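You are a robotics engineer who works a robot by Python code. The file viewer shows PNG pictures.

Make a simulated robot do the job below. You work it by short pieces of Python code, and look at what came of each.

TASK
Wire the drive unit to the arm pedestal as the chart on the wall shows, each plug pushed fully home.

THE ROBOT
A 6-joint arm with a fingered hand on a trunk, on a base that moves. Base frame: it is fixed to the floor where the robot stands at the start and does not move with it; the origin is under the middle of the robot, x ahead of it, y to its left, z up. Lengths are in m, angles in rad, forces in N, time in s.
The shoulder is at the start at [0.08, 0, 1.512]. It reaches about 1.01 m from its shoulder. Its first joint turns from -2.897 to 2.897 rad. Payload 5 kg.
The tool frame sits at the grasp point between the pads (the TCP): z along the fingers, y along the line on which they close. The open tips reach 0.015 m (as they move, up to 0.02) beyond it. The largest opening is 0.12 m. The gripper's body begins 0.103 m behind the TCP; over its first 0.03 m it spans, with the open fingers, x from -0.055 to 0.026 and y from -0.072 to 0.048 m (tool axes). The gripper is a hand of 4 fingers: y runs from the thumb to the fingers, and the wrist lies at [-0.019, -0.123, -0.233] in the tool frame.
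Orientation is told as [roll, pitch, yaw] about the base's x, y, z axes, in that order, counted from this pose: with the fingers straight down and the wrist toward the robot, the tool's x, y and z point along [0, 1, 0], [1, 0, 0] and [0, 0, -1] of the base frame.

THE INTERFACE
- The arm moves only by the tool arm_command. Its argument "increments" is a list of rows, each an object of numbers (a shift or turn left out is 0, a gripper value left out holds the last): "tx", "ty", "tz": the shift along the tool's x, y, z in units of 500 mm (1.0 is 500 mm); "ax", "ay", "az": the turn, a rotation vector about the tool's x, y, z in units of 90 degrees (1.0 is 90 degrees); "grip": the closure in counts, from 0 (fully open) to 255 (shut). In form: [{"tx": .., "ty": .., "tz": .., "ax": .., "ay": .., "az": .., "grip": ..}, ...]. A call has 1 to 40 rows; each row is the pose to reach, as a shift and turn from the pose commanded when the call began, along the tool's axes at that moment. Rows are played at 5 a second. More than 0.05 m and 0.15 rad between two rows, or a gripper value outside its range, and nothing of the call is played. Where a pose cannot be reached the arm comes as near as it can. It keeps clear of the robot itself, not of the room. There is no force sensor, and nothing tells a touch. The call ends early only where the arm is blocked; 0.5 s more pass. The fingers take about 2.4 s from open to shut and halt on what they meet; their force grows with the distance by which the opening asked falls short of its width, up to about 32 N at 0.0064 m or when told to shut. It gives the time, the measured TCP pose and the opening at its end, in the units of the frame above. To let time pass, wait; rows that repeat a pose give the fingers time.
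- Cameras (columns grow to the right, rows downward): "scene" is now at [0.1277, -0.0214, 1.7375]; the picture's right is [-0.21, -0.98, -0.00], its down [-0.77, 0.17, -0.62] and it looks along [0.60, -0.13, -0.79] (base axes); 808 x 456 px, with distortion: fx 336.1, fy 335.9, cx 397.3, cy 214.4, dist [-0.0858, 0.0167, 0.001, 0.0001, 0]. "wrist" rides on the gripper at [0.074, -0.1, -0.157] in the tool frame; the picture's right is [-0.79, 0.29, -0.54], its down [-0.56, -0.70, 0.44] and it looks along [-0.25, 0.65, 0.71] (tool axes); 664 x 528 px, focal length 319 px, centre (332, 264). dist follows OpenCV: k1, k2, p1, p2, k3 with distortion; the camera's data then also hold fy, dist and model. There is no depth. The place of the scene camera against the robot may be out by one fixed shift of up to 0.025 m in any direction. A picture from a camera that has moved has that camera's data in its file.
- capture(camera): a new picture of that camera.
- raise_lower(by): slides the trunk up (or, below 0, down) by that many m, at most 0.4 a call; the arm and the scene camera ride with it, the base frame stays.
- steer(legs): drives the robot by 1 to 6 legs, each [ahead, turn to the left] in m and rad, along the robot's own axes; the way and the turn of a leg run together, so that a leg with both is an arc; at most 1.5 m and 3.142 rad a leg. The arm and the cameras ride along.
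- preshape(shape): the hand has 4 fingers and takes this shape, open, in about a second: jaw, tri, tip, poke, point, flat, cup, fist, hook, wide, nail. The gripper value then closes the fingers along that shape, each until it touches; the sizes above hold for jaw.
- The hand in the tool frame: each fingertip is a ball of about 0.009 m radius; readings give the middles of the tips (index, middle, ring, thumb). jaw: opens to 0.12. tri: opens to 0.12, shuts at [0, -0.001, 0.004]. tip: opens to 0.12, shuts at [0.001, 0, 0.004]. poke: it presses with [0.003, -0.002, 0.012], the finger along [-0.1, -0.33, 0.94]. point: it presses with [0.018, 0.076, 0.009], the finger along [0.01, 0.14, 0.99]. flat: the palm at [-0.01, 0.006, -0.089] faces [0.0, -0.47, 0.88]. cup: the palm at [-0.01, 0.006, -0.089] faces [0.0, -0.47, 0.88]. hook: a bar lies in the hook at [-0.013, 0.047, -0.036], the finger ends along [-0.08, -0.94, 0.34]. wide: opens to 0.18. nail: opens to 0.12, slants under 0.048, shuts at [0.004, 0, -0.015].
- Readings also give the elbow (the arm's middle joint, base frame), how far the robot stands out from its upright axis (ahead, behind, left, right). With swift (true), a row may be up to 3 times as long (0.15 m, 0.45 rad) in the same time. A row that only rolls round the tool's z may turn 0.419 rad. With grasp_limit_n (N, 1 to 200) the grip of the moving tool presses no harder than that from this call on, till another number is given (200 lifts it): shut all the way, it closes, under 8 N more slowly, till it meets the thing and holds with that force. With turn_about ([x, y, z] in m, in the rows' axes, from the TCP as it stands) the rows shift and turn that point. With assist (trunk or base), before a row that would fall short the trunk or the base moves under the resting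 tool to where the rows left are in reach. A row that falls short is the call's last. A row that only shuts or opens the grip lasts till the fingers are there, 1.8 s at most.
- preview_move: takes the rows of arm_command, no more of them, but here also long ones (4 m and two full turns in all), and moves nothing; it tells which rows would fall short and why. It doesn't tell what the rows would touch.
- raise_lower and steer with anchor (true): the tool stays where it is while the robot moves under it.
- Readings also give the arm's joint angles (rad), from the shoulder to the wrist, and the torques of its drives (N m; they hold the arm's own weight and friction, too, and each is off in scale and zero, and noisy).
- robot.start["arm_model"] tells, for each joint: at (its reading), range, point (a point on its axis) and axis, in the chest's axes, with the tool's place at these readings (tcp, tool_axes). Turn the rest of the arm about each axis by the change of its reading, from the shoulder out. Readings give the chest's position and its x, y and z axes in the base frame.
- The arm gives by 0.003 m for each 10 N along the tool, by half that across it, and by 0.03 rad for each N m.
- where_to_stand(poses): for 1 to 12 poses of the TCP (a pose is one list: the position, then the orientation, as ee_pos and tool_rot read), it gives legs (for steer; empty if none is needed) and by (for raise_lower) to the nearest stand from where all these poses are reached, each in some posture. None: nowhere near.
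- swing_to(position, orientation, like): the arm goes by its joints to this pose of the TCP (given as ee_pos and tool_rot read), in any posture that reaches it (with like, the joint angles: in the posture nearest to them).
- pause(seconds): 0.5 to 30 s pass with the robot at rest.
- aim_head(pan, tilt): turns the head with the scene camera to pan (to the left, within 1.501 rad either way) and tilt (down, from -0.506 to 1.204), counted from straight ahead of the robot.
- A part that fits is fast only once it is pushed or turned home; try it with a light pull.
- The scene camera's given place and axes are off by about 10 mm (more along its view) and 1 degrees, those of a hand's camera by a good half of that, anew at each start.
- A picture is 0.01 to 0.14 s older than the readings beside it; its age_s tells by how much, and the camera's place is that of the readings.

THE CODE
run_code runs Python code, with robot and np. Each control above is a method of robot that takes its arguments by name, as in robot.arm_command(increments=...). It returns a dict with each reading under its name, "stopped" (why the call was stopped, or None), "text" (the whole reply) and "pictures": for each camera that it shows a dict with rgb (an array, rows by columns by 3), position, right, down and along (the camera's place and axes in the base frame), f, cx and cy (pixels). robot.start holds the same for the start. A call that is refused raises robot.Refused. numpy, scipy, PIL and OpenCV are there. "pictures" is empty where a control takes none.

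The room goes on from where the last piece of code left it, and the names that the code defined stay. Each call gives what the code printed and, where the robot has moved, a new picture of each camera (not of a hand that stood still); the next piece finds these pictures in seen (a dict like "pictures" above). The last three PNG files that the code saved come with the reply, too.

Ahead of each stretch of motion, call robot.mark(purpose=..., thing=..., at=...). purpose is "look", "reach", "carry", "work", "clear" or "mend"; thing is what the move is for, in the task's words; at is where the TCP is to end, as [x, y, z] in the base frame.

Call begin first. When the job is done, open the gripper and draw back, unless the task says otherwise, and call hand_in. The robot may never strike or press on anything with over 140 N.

Request:
begin()

```text
The code runs in /workdir/runs/start0.
t: 0.0
ee_pos: [0.4954, -0.3235, 1.1895]
tool_rot: [0.0, 0.002, 0.0]
opening: 0.1197
shape: jaw
fingertips: [[0.0084, 0.0688, 0.0037], [-0.0141, 0.0687, 0.0055], [-0.0361, 0.0684, -0.0003], [0.0006, -0.0694, 0.002]]
joint angles: [0.866, 0.482, 0.0, 2.04, 0.531, -2.011, -0.51]
joint torques: [-0.08, 12.97, -1.96, 3.42, 0.7, 1.49, 0.34]
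elbow: [0.2238, -0.1708, 1.169]
trunk travel left (down, up): [-0.791, 0.049]
robot x, y, heading: [-0.0031, 0.0015, 0.002]
stands out: [0.587, 0.296, 0.338, 0.399]
chest position: [0.0008, -0.0, 1.5125]
chest axes: [[1.0, 0.0, -0.0001], [0.0, 1.0, 0.0001], [0.0001, -0.0001, 1.0]]
head pan, tilt: [-0.215, 0.906]
at 0 s; pictures: scene, wrist
```

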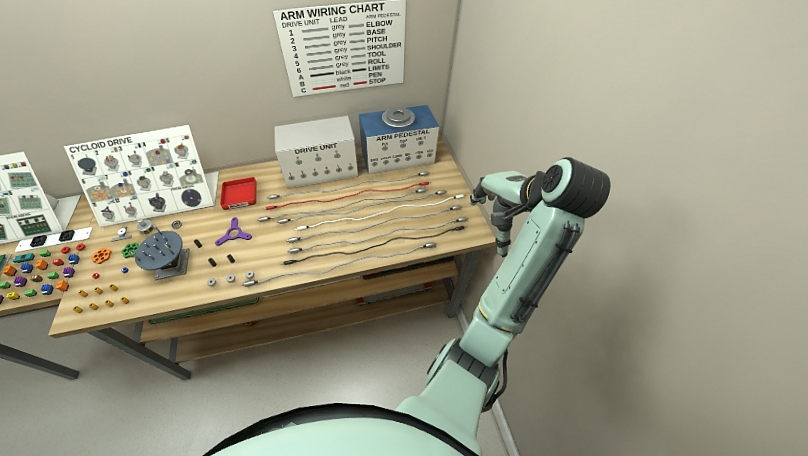

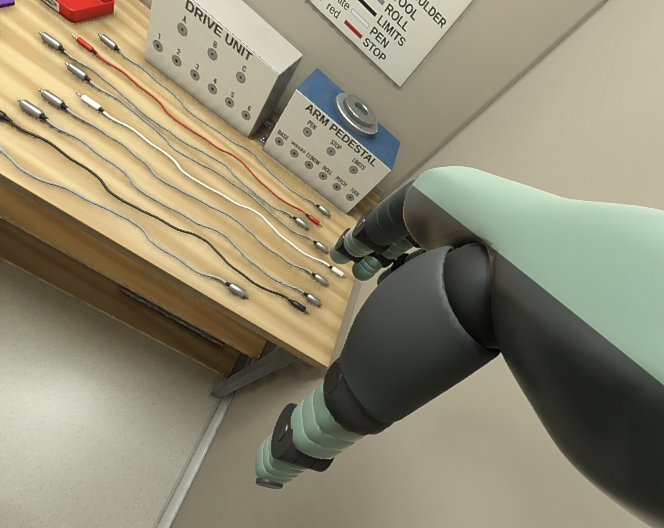

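```python
import numpy as np, cv2, json
from PIL import Image
s=robot.start
for k,v in s.items():
    if k not in('pictures','text'): print(k, v)
for c,p in s['pictures'].items():
    print(c,{k:v for k,v in p.items() if k!='rgb'})
def save(name,rgb,box=None,sc=1):
    im=Image.fromarray(np.asarray(rgb).astype(np.uint8))
    if box: im=im.crop(box)
    if sc!=1: im=im.resize((int(im.width*sc),int(im.height*sc)),Image.LANCZOS)
    im.save(name)
save('a.png',s['pictures']['scene']['rgb'],(240,0,500,300),4)
save('b.png',s['pictures']['wrist']['rgb'],(0,0,480,340),3)
print([m for m in dir(robot) if not m.startswith('_')])
```

```text
stopped None
t 0.0
ee_pos [0.4954, -0.3235, 1.1895]
tool_rot [0.0, 0.002, 0.0]
opening 0.1197
shape jaw
fingertips [[0.0084, 0.0688, 0.0037], [-0.0141, 0.0687, 0.0055], [-0.0361, 0.0684, -0.0003], [0.0006, -0.0694, 0.002]]
joint angles [0.866, 0.482, 0.0, 2.04, 0.531, -2.011, -0.51]
joint torques [-0.08, 12.97, -1.96, 3.42, 0.7, 1.49, 0.34]
elbow [0.2238, -0.1708, 1.169]
trunk travel left (down, up) [-0.791, 0.049]
robot x, y, heading [-0.0031, 0.0015, 0.002]
stands out [0.587, 0.296, 0.338, 0.399]
chest position [0.0008, -0.0, 1.5125]
chest axes [[1.0, 0.0, -0.0001], [0.0, 1.0, 0.0001], [0.0001, -0.0001, 1.0]]
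head pan, tilt [-0.215, 0.906]
arm_model {'at': [0.86638, 0.48258, 0.0, 2.03994, 0.53145, -2.0101, -0.51016], 'range': [[-2.86234, 2.86234], [-1.15192, 2.16421], [0.0, 0.0], [0.03491, 2.56563], [-2.86234, 2.86234], [-2.00713, 2.00713], [-3.00197, 3.00197]], 'point': [[0.0799, 0.0002, 0.1051], [0.0799, 0.0002, 0.0001], [0.1166, -0.043, -0.1081], [0.2245, -0.1699, -0.3426], [0.2858, -0.242, -0.2764], [0.3726, -0.3442, -0.0882], [0.4147, -0.3442, -0.1441]], 'axis': [[0.0001, -0.0001, -1.0], [-0.7619, -0.6476, 0.0], [0.0, 0.0, 0.0], [-0.7619, -0.6476, 0.0], [0.3758, -0.4421, 0.8144], [-0.3896, -0.8728, -0.294], [0.6012, 0.0009, -0.7991]], 'slides': [False, False, False, False, False, False, False], 'tcp': [0.4953, -0.3246, -0.3213], 'tool_axes': [[-0.0007, 1.0, 0.0005], [1.0, 0.0007, -0.0007], [-0.0007, 0.0005, -1.0]]}
scene {'position': array([ 0.1277, -0.0214,  1.7375]), 'right': array([-2.122e-01, -9.772e-01, -1.000e-04]), 'down': array([-0.7696,  0.1672, -0.6163]), 'along': array([ 0.6023, -0.1307, -0.7875]), 'f': 336.1, 'cx': 397.3, 'cy': 214.4, 'fy': 335.9, 'dist': array([-0.0858,  0.0167,  0.001 ,  0.0001,  0.    ]), 'model': 'radial', 'age_s': 0.122}
wrist {'position': array([ 0.3955, -0.2517,  1.3475]), 'right': array([ 0.2891, -0.7898,  0.5408]), 'down': array([-0.6999, -0.5599, -0.4434]), 'along': array([ 0.6531, -0.2503, -0.7147]), 'f': 319.2, 'cx': 332.0, 'cy': 264.0, 'age_s': 0.116}
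['Refused', 'start']
at 0 s; pictures: a.png, b.png
```

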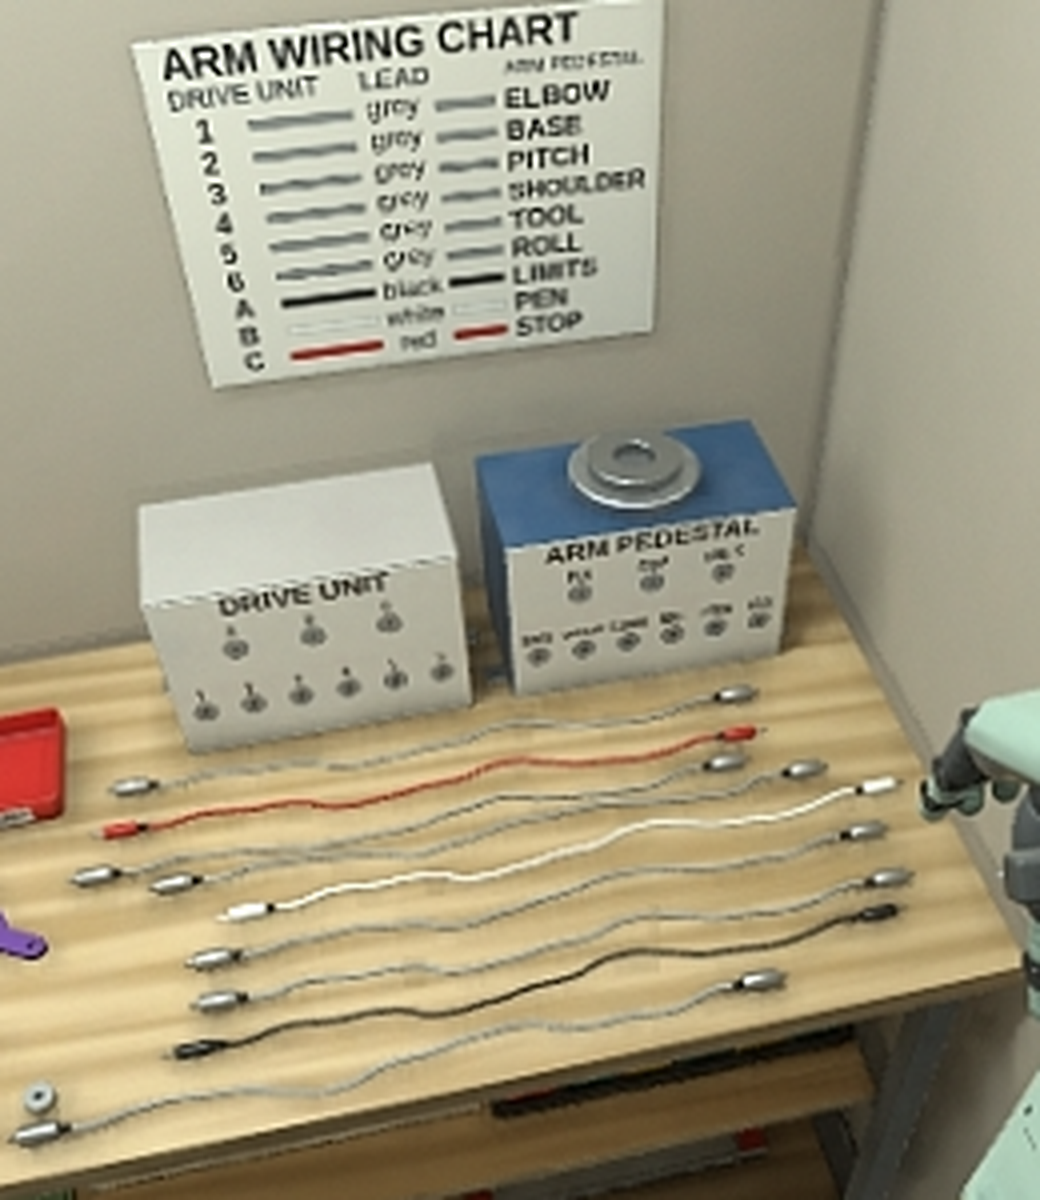

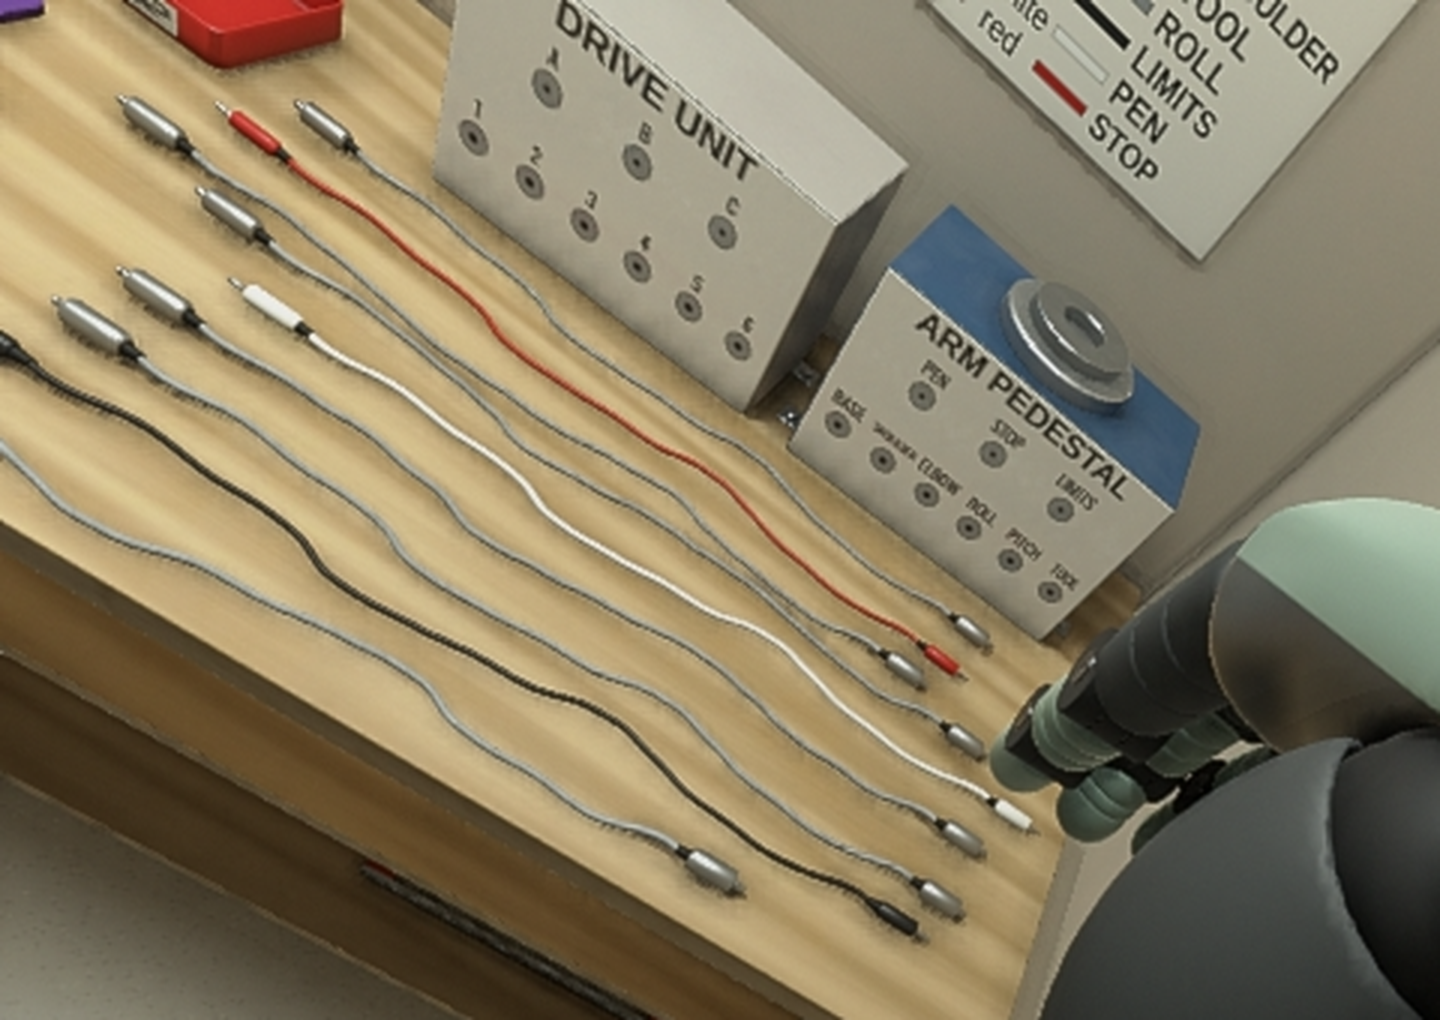

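```python
from scipy.spatial.transform import Rotation as Ro
np.set_printoptions(precision=4,suppress=True,linewidth=160)
def camR(p):
    R=np.array([p['right'],p['down'],p['along']],float).T
    U,_,Vt=np.linalg.svd(R); return U@Vt
def K(p): return np.array([[p['f'],0,p['cx']],[0,p.get('fy',p['f']),p['cy']],[0,0,1.]])
def ray(p,uv):
    uv=np.array(uv,float)
    if 'dist' in p and p['dist'] is not None:
        x=cv2.undistortPointsIter(uv.reshape(1,1,2),K(p),np.array(p['dist'],float),None,None,(3,50,1e-9)).ravel()
    else: x=np.array([(uv[0]-p['cx'])/p['f'],(uv[1]-p['cy'])/p.get('fy',p['f'])])
    d=camR(p)@np.array([x[0],x[1],1]); return np.array(p['position'],float),d/np.linalg.norm(d)
def proj(p,P):
    P=np.atleast_2d(np.array(P,float)); q=(P-p['position'])@camR(p)
    d=np.array(p['dist'],float) if 'dist' in p else np.zeros(5)
    return cv2.projectPoints(q,np.zeros(3),np.zeros(3),K(p),d)[0].reshape(-1,2)
def tri(obs):
    A=np.zeros((3,3));b=np.zeros(3);rs=[ray(p,uv) for p,uv in obs]
    for o,d in rs:
        M=np.eye(3)-np.outer(d,d);A+=M;b+=M@o
    X=np.linalg.solve(A,b)
    return X,[round(float(np.linalg.norm(np.cross(X-o,d))),4) for o,d in rs]
def onz(p,uv,z):
    o,d=ray(p,uv);return o+d*(z-o[2])/d[2]
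S0=s['pictures']['scene'];W0=s['pictures']['wrist']
def sA(u,v): return (240+u/4-0.5,v/4-0.5)
def wB(u,v): return (u/3-0.5,v/3-0.5)
pairs={'1':((206,710),(473,137)),'2':((254,702),(529,181)),'3':((301,694),(584,224)),'4':((348,686),(637,266)),'5':((395,678),(688,306)),'6':((441,671),(738,345)),
'A':((236,648),(547,89)),'B':((313,635),(637,161)),'C':((389,622),(722,231)),
'BASE':((538,656),(838,423)),'SHOULDER':((583,648),(882,459)),'ELBOW':((628,641),(926,493)),'ROLL':((671,634),(968,527)),'PITCH':((715,626),(1010,559)),'TOOL':((758,620),(1050,591)),
'PEN':((580,592),(921,395)),'STOP':((651,582),(992,453)),'LIMITS':((722,571),(1060,509)),
'DU_tr':((457,555),(836,222)),'DU_br':((471,706),(747,412)),'DU_bl':((189,751),(436,179)),'DU_trb':((433,463),(906,166)),
'P_tl':((506,547),(890,270)),'P_tr':((796,506),(1176,511)),'P_br':((779,655),(1041,639)),'P_bl':((516,694),(788,444)),
'g1L':((131,787),(323,124)),'rL':((120,830),(254,131)),'g2L':((95,876),(152,122)),'g3L':((171,884),(228,211)),'wL':((248,911),(270,306)),'g4L':((212,958),(156,294)),'g5L':((217,1001),(92,324)),
'g1R':((735,693),(971,631)),'rR':((739,734),(941,660)),'g2R':((726,762),(905,669)),'g3R':((804,769),(963,739)),'wR':((879,785),(1013,815)),'g4R':((864,831),(962,838)),'g5R':((889,878),(941,899)),'kR':((877,912),(895,917)),'g6R':((762,980),(713,872))}
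T0={}
for k,(a,b) in pairs.items():
    X,e=tri([(S0,sA(*a)),(W0,wB(*b))]);T0[k]=X;print(k,X,e)
```

```text
1 [1.1373 0.189  0.7954] [0.0125, 0.0125]
2 [1.1399 0.1413 0.7935] [0.0127, 0.0127]
3 [1.1457 0.0943 0.7893] [0.0132, 0.0132]
4 [1.1517 0.0467 0.7847] [0.0134, 0.0134]
5 [ 1.1557 -0.0018  0.7819] [0.0137, 0.0137]
6 [ 1.161  -0.0504  0.7777] [0.0147, 0.0147]
A [1.1336 0.1404 0.8735] [0.0138, 0.0138]
B [1.1375 0.0663 0.872 ] [0.0144, 0.0144]
C [ 1.1445 -0.0077  0.8676] [0.0147, 0.0147]
BASE [ 1.1662 -0.1549  0.7739] [0.0164, 0.0164]
SHOULDER [ 1.1725 -0.2046  0.769 ] [0.0163, 0.0163]
ELBOW [ 1.1711 -0.2545  0.7706] [0.0172, 0.0172]
ROLL [ 1.1762 -0.3044  0.7664] [0.0182, 0.0182]
PITCH [ 1.1727 -0.3537  0.7708] [0.019, 0.019]
TOOL [ 1.1614 -0.4002  0.7796] [0.0202, 0.0202]
PEN [ 1.1552 -0.2022  0.8604] [0.0167, 0.0167]
STOP [ 1.1529 -0.2771  0.862 ] [0.0186, 0.0186]
LIMITS [ 1.1458 -0.3514  0.8677] [0.0199, 0.0199]
DU_tr [ 1.1385 -0.0827  0.9409] [0.0152, 0.0152]
DU_br [ 1.1733 -0.078   0.7114] [0.0172, 0.0172]
DU_bl [1.1562 0.2244 0.7234] [0.0123, 0.0123]
DU_trb [ 1.2844 -0.0805  0.9439] [0.0176, 0.0176]
P_tl [ 1.1491 -0.1313  0.9338] [0.0161, 0.0161]
P_tr [ 1.1105 -0.4138  0.9604] [0.0217, 0.0217]
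P_br [ 1.1549 -0.4264  0.7302] [0.0209, 0.0209]
P_bl [ 1.1742 -0.1265  0.714 ] [0.0139, 0.0139]
g1L [1.0935 0.2768 0.7489] [0.0118, 0.0118]
rL [1.0384 0.2868 0.7495] [0.0116, 0.0116]
g2L [0.9776 0.3074 0.7568] [0.0098, 0.0098]
g3L [0.9584 0.2385 0.7492] [0.0095, 0.0095]
wL [0.9107 0.1689 0.7482] [0.0082, 0.0082]
g4L [0.8605 0.2024 0.7526] [0.0072, 0.0072]
g5L [0.8122 0.1992 0.7543] [0.0068, 0.0068]
g1R [ 1.1599 -0.3748  0.6773] [0.0165, 0.0165]
rR [ 1.1128 -0.3658  0.6615] [0.0157, 0.0157]
g2R [ 1.0903 -0.3435  0.6434] [0.0137, 0.0137]
g3R [ 1.0852 -0.4366  0.6152] [0.0143, 0.0143]
wR [ 1.0896 -0.5398  0.5581] [0.0164, 0.0164]
g4R [ 1.1204 -0.5422  0.4334] [0.0119, 0.0119]
g5R [ 1.1882 -0.6291  0.2123] [0.004, 0.004]
kR [ 1.0209 -0.5306  0.3751] [0.0018, 0.0018]
g6R [ 0.8019 -0.3001  0.6248] [0.0021, 0.0021]
at 0 s; pictures: none, as the robot has not moved
```

```python
for z in (0.75,0.8):
    print('z',z)
    for k in ['DU_br','DU_bl','P_br','P_bl','g1L','rL','g2L','g3L','wL','g4L','g5L','g1R','rR','g2R','g3R','wR','g4R','g5R','kR','g6R']:
        print(k,onz(S0,sA(*pairs[k][0]),z)[:2],onz(W0,wB(*pairs[k][1]),z)[:2])
    for uv in [(48,335),(270,290),(494,243),(442,138),(275,160),(100,196)]: print('table',uv,onz(S0,uv,z))
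for uv in [(460,318),(519,455),(190,378),(455,315)]: print('floor',uv,onz(S0,uv,0))
save('a.png',S0['rgb'],(0,100,540,456),2.5)
AM=s['arm_model']
q0=np.array(AM['at']);qr=np.array(AM['range']);PT=np.array(AM['point']);AX=np.array(AM['axis'])
Rt0=np.array(AM['tool_axes']).T; pt0=np.array(AM['tcp'])
def fk(q,full=False):
    R=np.eye(3);t=np.zeros(3);pts=[];axs=[]
    for i in range(7):
        pts.append(R@PT[i]+t);axs.append(R@AX[i])
        if i==2: continue
        Ri=Ro.from_rotvec(AX[i]/np.linalg.norm(AX[i])*(q[i]-q0[i])).as_matrix()
        t=t+R@(PT[i]-Ri@PT[i]);R=R@Ri
    if full: return R@pt0+t,R@Rt0,np.array(pts),np.array(axs)
    return R@pt0+t,R@Rt0
print(fk(np.zeros(7),True))
```

```text
z 0.75
DU_br [ 1.1138 -0.067 ] [ 1.1484 -0.094 ]
DU_bl [1.1134 0.2202] [1.1412 0.2057]
P_br [ 1.1197 -0.3975] [ 1.1481 -0.4409]
P_bl [ 1.1211 -0.115 ] [ 1.148  -0.1388]
g1L [1.0769 0.2777] [1.1094 0.2787]
rL [1.0229 0.2873] [1.0543 0.2898]
g2L [0.9707 0.3096] [0.9979 0.3176]
g3L [0.9457 0.2386] [0.9705 0.2408]
wL [0.899  0.1688] [0.9199 0.1698]
g4L [0.8536 0.2027] [0.8717 0.2069]
g5L [0.8069 0.1996] [0.8236 0.205 ]
g1R [ 1.0743 -0.3368] [ 1.0929 -0.3735]
rR [ 1.0171 -0.3256] [ 1.0356 -0.3613]
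g2R [ 0.983  -0.3031] [ 0.9988 -0.337 ]
g3R [ 0.9578 -0.376 ] [ 0.9707 -0.4118]
wR [ 0.9221 -0.4419] [ 0.9314 -0.4818]
g4R [ 0.8697 -0.409 ] [ 0.8779 -0.4471]
g5R [ 0.8112 -0.4139] [ 0.8153 -0.4511]
kR [ 0.7766 -0.3905] [ 0.7785 -0.4231]
g6R [ 0.7283 -0.2685] [ 0.7296 -0.292 ]
table (48, 335) [0.648  0.9858 0.75  ]
table (270, 290) [0.6682 0.2804 0.75  ]
table (494, 243) [ 0.6857 -0.491   0.75  ]
table (442, 138) [ 1.2736 -0.4794  0.75  ]
table (275, 160) [1.2893 0.27   0.75  ]
table (100, 196) [1.2439 1.0082 0.75  ]
z 0.8
DU_br [ 1.0639 -0.0647] [ 1.0854 -0.1072]
DU_bl [1.0635 0.208 ] [1.0788 0.1674]
P_br [ 1.0694 -0.3784] [ 1.0851 -0.4251]
P_bl [ 1.0708 -0.1103] [ 1.085  -0.1483]
g1L [1.0288 0.2625] [1.0497 0.2343]
rL [0.9775 0.2717] [0.9992 0.2445]
g2L [0.9281 0.2929] [0.9475 0.2699]
g3L [0.9043 0.2254] [0.9224 0.1995]
wL [0.86   0.1592] [0.876  0.1345]
g4L [0.8168 0.1914] [0.8319 0.1685]
g5L [0.7725 0.1884] [0.7878 0.1668]
g1R [ 1.0264 -0.3209] [ 1.0345 -0.3633]
rR [ 0.972  -0.3102] [ 0.982  -0.3522]
g2R [ 0.9397 -0.2888] [ 0.9483 -0.3298]
g3R [ 0.9157 -0.3581] [ 0.9226 -0.3984]
wR [ 0.8819 -0.4206] [ 0.8865 -0.4625]
g4R [ 0.8322 -0.3894] [ 0.8375 -0.4308]
g5R [ 0.7766 -0.394 ] [ 0.7802 -0.4344]
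kR [ 0.7437 -0.3718] [ 0.7464 -0.4087]
g6R [ 0.6979 -0.256 ] [ 0.7016 -0.2887]
table (48, 335) [0.6217 0.9348 0.8   ]
table (270, 290) [0.6408 0.2651 0.8   ]
table (494, 243) [ 0.6574 -0.4672  0.8   ]
table (442, 138) [ 1.2156 -0.4562  0.8   ]
table (275, 160) [1.2305 0.2552 0.8   ]
table (100, 196) [1.1873 0.9561 0.8   ]
floor (460, 318) [ 0.6998 -0.4876  0.    ]
floor (519, 455) [ 0.0457 -0.5451  0.    ]
floor (190, 378) [0.6729 0.9071 0.    ]
floor (455, 315) [ 0.7217 -0.4666  0.    ]
(array([ 0.0379,  0.0195, -1.007 ]), array([[-0.0001,  0.7987, -0.6017],
       [ 1.    ,  0.0001, -0.0001],
       [-0.0001, -0.6017, -0.7987]]), array([[ 0.0799,  0.0002,  0.1051],
       [ 0.0799,  0.0002,  0.0001],
       [ 0.0799,  0.0002, -0.122 ],
       [ 0.1186,  0.0002, -0.4071],
       [ 0.0799,  0.0002, -0.5159],
       [ 0.08  ,  0.0001, -0.747 ],
       [ 0.08  ,  0.0001, -0.817 ]]), array([[ 0.0001, -0.0001, -1.    ],
       [ 0.0001, -0.9999,  0.0001],
       [ 0.    ,  0.    ,  0.    ],
       [ 0.0001, -0.9999,  0.0001],
       [-0.    , -0.0001, -1.    ],
       [ 0.0001, -1.    ,  0.0001],
       [ 0.    ,  0.    , -1.    ]]))
at 0 s; pictures: a.png
```

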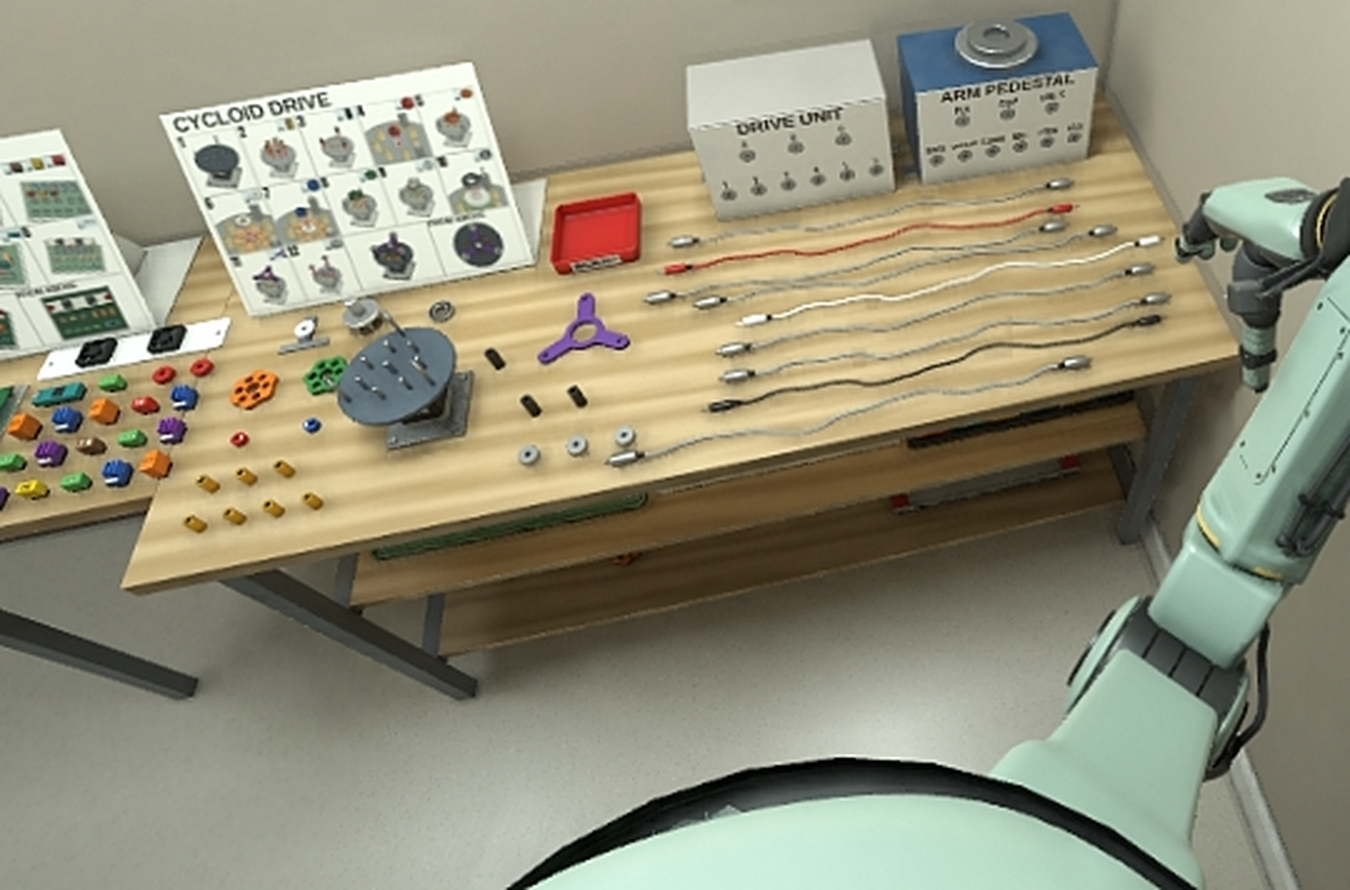

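```python
robot.mark(purpose="reach",thing="first grey lead's plug",at=[0.4954,-0.3235,1.1895])
r=robot.preshape(shape="tip")
print(r['text'])
a=robot.capture(camera='scene');b=robot.capture(camera='wrist')
S1=a['pictures']['scene'];W1=b['pictures']['wrist']
save('a.png',S1['rgb'],(450,140,630,280),6)
```

```text
t: 0.9
ee_pos: [0.4953, -0.3235, 1.1896]
tool_rot: [0.0, 0.0, 0.0]
opening: 0.1161
shape: tip
fingertips: [[0.0004, 0.0643, 0.0055], [-0.0126, -0.0036, -0.0502], [-0.0335, -0.0079, -0.0634], [0.0006, -0.0704, 0.003]]
joint angles: [0.866, 0.482, 0.0, 2.04, 0.531, -2.011, -0.51]
joint torques: [0.44, 13.04, -1.49, 2.9, 0.53, 1.53, 0.28]
elbow: [0.2238, -0.1708, 1.169]
trunk travel left (down, up): [-0.791, 0.049]
robot x, y, heading: [-0.0031, 0.0015, 0.002]
stands out: [0.572, 0.296, 0.338, 0.399]
chest position: [0.0007, -0.0, 1.5125]
chest axes: [[1.0, 0.0, 0.0], [0.0, 1.0, 0.0001], [0.0, -0.0001, 1.0]]
head pan, tilt: [-0.215, 0.906]
at 1 s; pictures: scene, wrist, a.png
```

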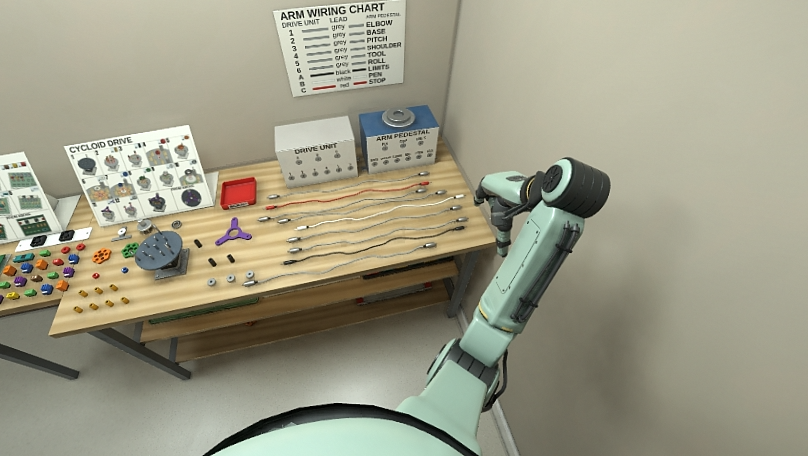

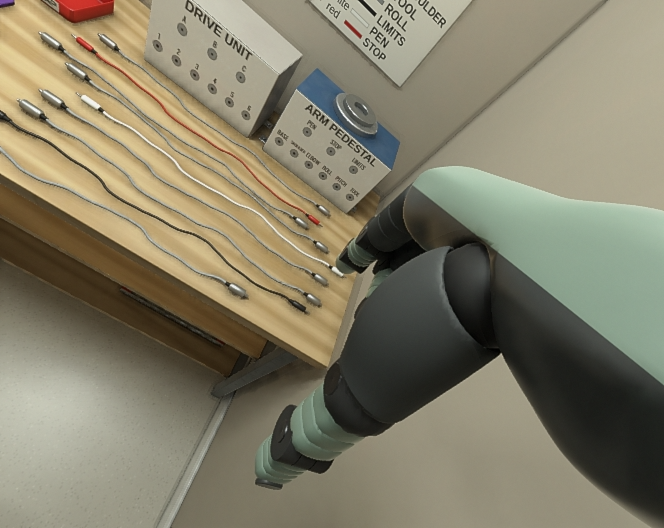

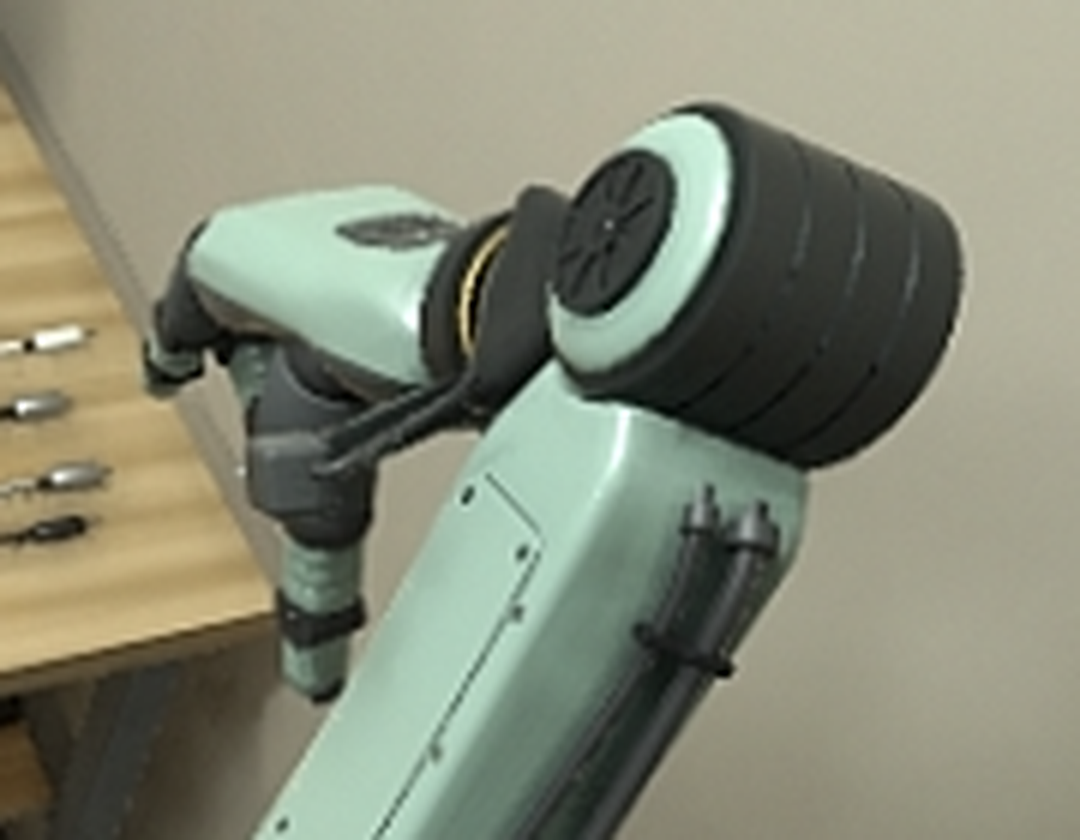

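```python
from scipy.optimize import least_squares
R0=np.array([[0,1,0],[1,0,0],[0,0,-1.]]).T
def rpy2R(r): return Ro.from_euler('xyz',r).as_matrix()@R0
def R2rpy(R): return Ro.from_matrix(R@R0.T).as_euler('xyz')
IDX=[0,1,3,4,5,6]
def ik(p,R,seed):
    def f(x):
        q=np.zeros(7);q[IDX]=x;pp,RR=fk(q)
        return np.r_[pp-p,0.3*Ro.from_matrix(RR@R.T).as_rotvec()]
    lo,hi=qr[IDX,0],qr[IDX,1]
    r=least_squares(f,np.clip(np.array(seed)[IDX],lo+1e-3,hi-1e-3),bounds=(lo,hi),xtol=1e-8,ftol=1e-8)
    q=np.zeros(7);q[IDX]=r.x;return q,np.linalg.norm(r.fun)
def graspR(head,sgn,tau,roll=0.,pitch=0.):
    """head: heading of plug axis (deg). sgn=+1: plug along tool +x, -1: along tool -x. tau: lean back. roll: about the plug axis (right-handed)"""
    h=np.radians(head);t=np.radians(tau);pt=np.radians(pitch)
    d=np.array([np.cos(h)*np.cos(pt),np.sin(h)*np.cos(pt),np.sin(pt)])
    dn=np.array([np.cos(h)*np.sin(pt),np.sin(h)*np.sin(pt),-np.cos(pt)])
    dn=Ro.from_rotvec(d*np.radians(roll)).apply(dn)
    z=np.sin(t)*d+np.cos(t)*dn; x=sgn*(np.cos(t)*d-np.sin(t)*dn)
    return np.array([x,np.cross(z,x),z]).T
tests={'g1L':([1.08,.275,.77],graspR(90,1,25)),'g6L':([.72,.33,.77],graspR(90,1,25)),'g5L':([.81,.2,.77],graspR(90,1,25)),
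's1':([1.085,.19,.825],graspR(0,1,25)),'s6':([1.085,-.05,.825],graspR(0,1,25)),'sA':([1.085,.14,.9],graspR(0,1,25)),
'g1Rb':([1.07,-.35,.77],graspR(-90,-1,40)),'g6Rb':([.725,-.28,.77],graspR(-90,-1,40)),'kRb':([.77,-.4,.77],graspR(-90,-1,40)),
'BASEb':([1.085,-.15,.825],graspR(0,-1,40)),'TOOLb':([1.085,-.39,.825],graspR(0,-1,40,-25)),'LIMb':([1.085,-.34,.9],graspR(0,-1,40,-15)),
'g3Ra':([.96,-.39,.77],graspR(-90,1,25)),'g4Ra':([.87,-.42,.77],graspR(-90,1,25)),'g6Ra':([.725,-.28,.77],graspR(-90,1,25)),'TOOLa':([1.085,-.39,.825],graspR(0,1,25))}
for ch in ([.3,0,1.3],[.3,0,1.42]):
    print(ch)
    for k,(p,R) in tests.items():
        out=[]
        for sd in ([0,.6,0,1.,0,-1.2,0],[0,.6,0,1.,1.3,-1.4,0],[0,.6,0,1.,-1.3,-1.4,0],[0,.6,0,1.,0,-1.7,2.8],[0,.6,0,1.,0,-1.7,-2.8]):
            q,e=ik(np.array(p)-ch,R,sd);out.append((round(e,4),q))
        e,q=min(out,key=lambda t:t[0]);P=fk(q,True)[2]+ch
        print(k,e,q.round(2),'elbow',P[3].round(2),'wrist',P[5].round(2))
```

```text
[0.3, 0, 1.3]
g1L 0.0 [-0.27  0.58  0.    1.08  0.21 -0.92  0.35] elbow [0.63 0.07 0.98] wrist [0.96 0.16 0.97]
g6L 0.0 [-0.78 -0.16  0.    2.09 -0.2  -1.19  0.93] elbow [ 0.36 -0.02  0.89] wrist [0.6  0.21 0.97]
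g5L 0.0 [-0.27 -0.13  0.    2.05  0.18 -1.18  0.41] elbow [ 0.37 -0.    0.89] wrist [0.69 0.08 0.97]
s1 0.0 [-0.49  0.83  0.    0.79 -0.76 -1.58  2.18] elbow [0.67 0.15 1.05] wrist [0.97 0.31 1.03]
s6 0.0 [-0.12  0.58  0.    1.25 -0.69 -1.5   1.78] elbow [0.63 0.03 0.98] wrist [0.97 0.07 1.03]
sA 0.0 [-0.42  0.77  0.    1.12 -0.77 -1.74  1.94] elbow [0.66 0.13 1.03] wrist [0.97 0.26 1.1 ]
g1Rb 0.0 [ 0.36  0.61  0.    0.99 -0.4  -0.76 -0.44] elbow [ 0.63 -0.09  0.99] wrist [ 0.95 -0.22  0.96]
g6Rb 0.0 [ 0.58 -0.27  0.    2.14 -0.12 -0.97 -0.8 ] elbow [0.32 0.04 0.9 ] wrist [ 0.6  -0.15  0.96]
kRb 0.0 [ 0.78  0.01  0.    1.88  0.07 -0.97 -1.04] elbow [ 0.41 -0.03  0.89] wrist [ 0.65 -0.27  0.96]
BASEb 0.0 [ 0.45  0.69  0.    1.    0.88 -1.45 -2.26] elbow [ 0.64 -0.13  1.01] wrist [ 0.95 -0.27  1.02]
TOOLb 0.0003 [ 0.64  1.14  0.    0.21  0.63 -1.14 -2.79] elbow [ 0.69 -0.23  1.16] wrist [ 0.95 -0.42  1.05]
LIMb 0.0 [ 0.62  0.98  0.    0.73  0.7  -1.51 -2.49] elbow [ 0.67 -0.21  1.11] wrist [ 0.95 -0.41  1.12]
g3Ra 0.0536 [ 0.37  1.06  0.    0.21 -0.57 -1.66  2.94] elbow [ 0.73 -0.14  1.14] wrist [ 1.02 -0.25  1.  ]
g4Ra 0.0055 [ 0.46  1.03  0.    0.21 -0.61 -1.69  2.89] elbow [ 0.71 -0.16  1.12] wrist [ 0.99 -0.3   0.98]
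g6Ra 0.0698 [ 0.36  0.22  0.    1.52 -0.72 -2.01  2.64] elbow [ 0.5  -0.05  0.91] wrist [ 0.82 -0.17  0.93]
TOOLa 0.0 [ 0.43  0.75  0.    0.94 -0.48 -1.08  1.39] elbow [ 0.66 -0.13  1.03] wrist [ 0.97 -0.27  1.03]
[0.3, 0, 1.42]
g1L 0.0 [-0.27  0.74  0.    0.41  0.4  -0.44  0.12] elbow [0.67 0.08 1.15] wrist [0.96 0.16 0.97]
g6L 0.0 [-0.78 -0.18  0.    1.75 -0.25 -0.84  1.02] elbow [ 0.35 -0.02  1.01] wrist [0.6  0.21 0.97]
g5L 0.0 [-0.27 -0.15  0.    1.72  0.23 -0.84  0.33] elbow [ 0.36 -0.01  1.01] wrist [0.69 0.08 0.97]
s1 0.0181 [-0.48  0.94  0.    0.21 -0.81 -1.21  2.51] elbow [0.69 0.16 1.21] wrist [0.95 0.3  1.04]
s6 0.0 [-0.12  0.59  0.    0.87 -0.75 -1.22  2.02] elbow [0.64 0.03 1.1 ] wrist [0.97 0.07 1.03]
sA 0.0 [-0.42  0.75  0.    0.8  -0.76 -1.49  2.18] elbow [0.66 0.12 1.15] wrist [0.97 0.26 1.1 ]
g1Rb 0.0093 [ 0.37  0.83  0.    0.21 -1.07 -0.3   0.32] elbow [ 0.68 -0.12  1.17] wrist [ 0.94 -0.21  0.97]
g6Rb 0.0 [ 0.58 -0.27  0.    1.79 -0.17 -0.62 -0.73] elbow [0.32 0.04 1.02] wrist [ 0.6  -0.15  0.96]
kRb 0.0 [ 0.78 -0.    0.    1.53  0.1  -0.62 -1.08] elbow [ 0.41 -0.03  1.01] wrist [ 0.65 -0.27  0.96]
BASEb 0.0 [ 0.45  0.86  0.    0.3   1.01 -1.13 -2.7 ] elbow [ 0.68 -0.14  1.18] wrist [ 0.95 -0.27  1.02]
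TOOLb 0.0414 [ 0.63  0.98  0.    0.21  0.68 -0.94 -2.9 ] elbow [ 0.67 -0.21  1.23] wrist [ 0.92 -0.39  1.06]
LIMb 0.0111 [ 0.62  1.06  0.    0.21  0.77 -1.16 -2.79] elbow [ 0.69 -0.22  1.26] wrist [ 0.94 -0.4   1.12]
g3Ra 0.096 [ 0.38  0.93  0.    0.21 -0.56 -1.46  3.  ] elbow [ 0.7  -0.13  1.21] wrist [ 0.97 -0.24  1.03]
g4Ra 0.0506 [ 0.47  0.89  0.    0.21 -0.6  -1.48  2.96] elbow [ 0.68 -0.15  1.19] wrist [ 0.94 -0.28  1.  ]
g6Ra 0.0 [ 0.34  0.31  0.    1.16 -0.6  -1.97  2.86] elbow [ 0.53 -0.05  1.04] wrist [ 0.85 -0.16  0.97]
TOOLa 0.0049 [ 0.43  0.93  0.    0.21 -0.77 -0.62  1.81] elbow [ 0.7  -0.14  1.21] wrist [ 0.96 -0.27  1.03]
at 1 s; pictures: none, as the robot has not moved
```

```python
def pose(k): return [float(v) for v in list(tests[k][0])+list(R2rpy(tests[k][1]))]
for ks in (['g1L','g6L','s1','sA','g1Rb','g6Rb','kRb','BASEb','TOOLb','LIMb'],['s6'],['TOOLb']):
    try:
        r=robot.where_to_stand(poses=[pose(k) for k in ks]);print(r['text'])
    except Exception as e: print(e)
for x in (1.2,1.25,1.3):
    r=robot.where_to_stand(poses=[[x,0,1.05,0,0,0]]);print(x,r['text'])
```

```text
legs: [[0.375, 0.0], [0.0, 0.262]]
by: -0.3
legs: [[0.375, 0.0]]
by: -0.2
legs: [[0.0, -0.38], [0.4039, 0.0], [0.0, 0.38]]
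by: -0.3
1.2 legs: [[0.375, 0.0]]
by: -0.2
1.25 legs: [[0.375, 0.0]]
by: -0.2
1.3 legs: None
by: None
at 1 s; pictures: scene, wrist
```

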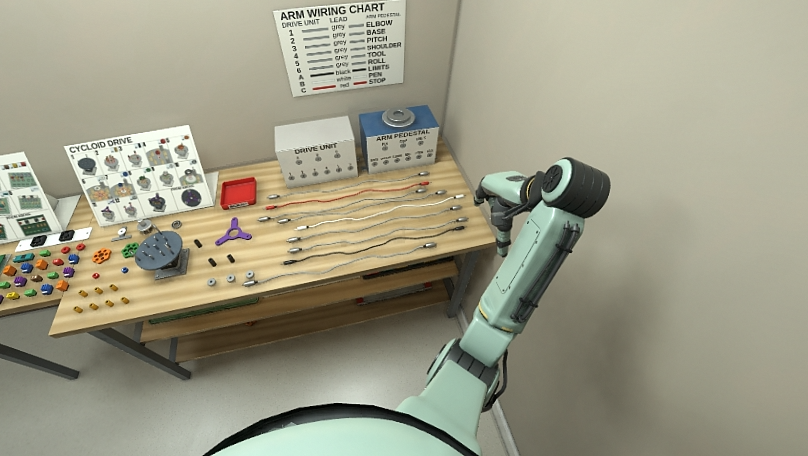

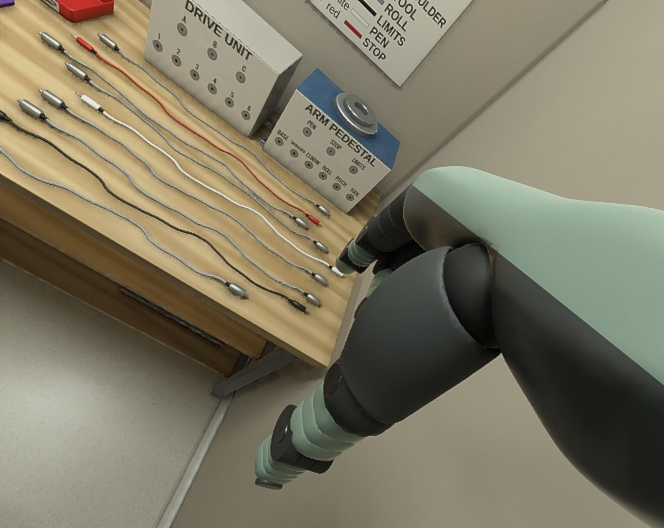

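```python
LOG=[]
def snap(tag,cams=('scene','wrist')):
    d={'tag':tag}
    for c in cams:
        r=robot.capture(camera=c);d[c]=r['pictures'][c]
    d['r']={k:v for k,v in r.items() if k not in('pictures','text')}
    LOG.append(d);return d
LOG.append({'tag':'start','scene':S1,'wrist':W1,'r':{k:v for k,v in b.items() if k not in('pictures','text')}})
print(LOG[0]['r'])
robot.mark(purpose="reach",thing="the leads on the bench",at=[0.835,-0.3235,1.0])
r=robot.steer(legs=[[0.34,0.0]]);print(r['text'])
d1=snap('drove')
r=robot.raise_lower(by=-0.19);print(r['text'])
d2=snap('lowered')
save('a.png',d1['scene']['rgb'],None,2);save('b.png',d1['wrist']['rgb'],None,2)
```

```text
{'stopped': None, 'taken': ''}
t: 3.1
ee_pos: [0.8409, -0.3206, 1.1892]
tool_rot: [0.001, 0.006, 0.005]
opening: 0.1161
shape: tip
fingertips: [[0.0004, 0.0643, 0.0055], [-0.0117, -0.0037, -0.0562], [-0.0327, -0.0088, -0.0649], [0.0006, -0.0704, 0.003]]
joint angles: [0.866, 0.483, 0.0, 2.039, 0.531, -2.011, -0.51]
joint torques: [1.3, 12.78, -1.79, 2.94, 0.54, 1.28, 0.23]
elbow: [0.5647, -0.1664, 1.169]
trunk travel left (down, up): [-0.791, 0.049]
robot x, y, heading: [0.3417, 0.0001, 0.007]
stands out: [0.574, 0.296, 0.338, 0.399]
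chest position: [0.3444, 0.0006, 1.5106]
chest axes: [[1.0, 0.005, -0.0027], [-0.005, 1.0, 0.0001], [0.0027, -0.0001, 1.0]]
head pan, tilt: [-0.213, 0.906]
t: 6.0
ee_pos: [0.8374, -0.3219, 1.0012]
tool_rot: [0.0, 0.001, 0.003]
opening: 0.1161
shape: tip
fingertips: [[0.0004, 0.0643, 0.0055], [-0.0117, -0.0037, -0.0562], [-0.0327, -0.0088, -0.0649], [0.0006, -0.0704, 0.003]]
joint angles: [0.867, 0.483, 0.0, 2.039, 0.532, -2.011, -0.51]
joint torques: [0.75, 12.92, -1.85, 2.64, 0.59, 1.51, 0.21]
elbow: [0.5666, -0.1696, 0.9805]
trunk travel left (down, up): [-0.601, 0.239]
robot x, y, heading: [0.3426, -0.0005, 0.005]
stands out: [0.571, 0.296, 0.338, 0.399]
chest position: [0.3398, 0.0012, 1.321]
chest axes: [[1.0, 0.0048, 0.0002], [-0.0048, 1.0, 0.0], [-0.0002, 0.0, 1.0]]
head pan, tilt: [-0.215, 0.906]
at 6 s; pictures: scene, wrist, a.png, b.png
```

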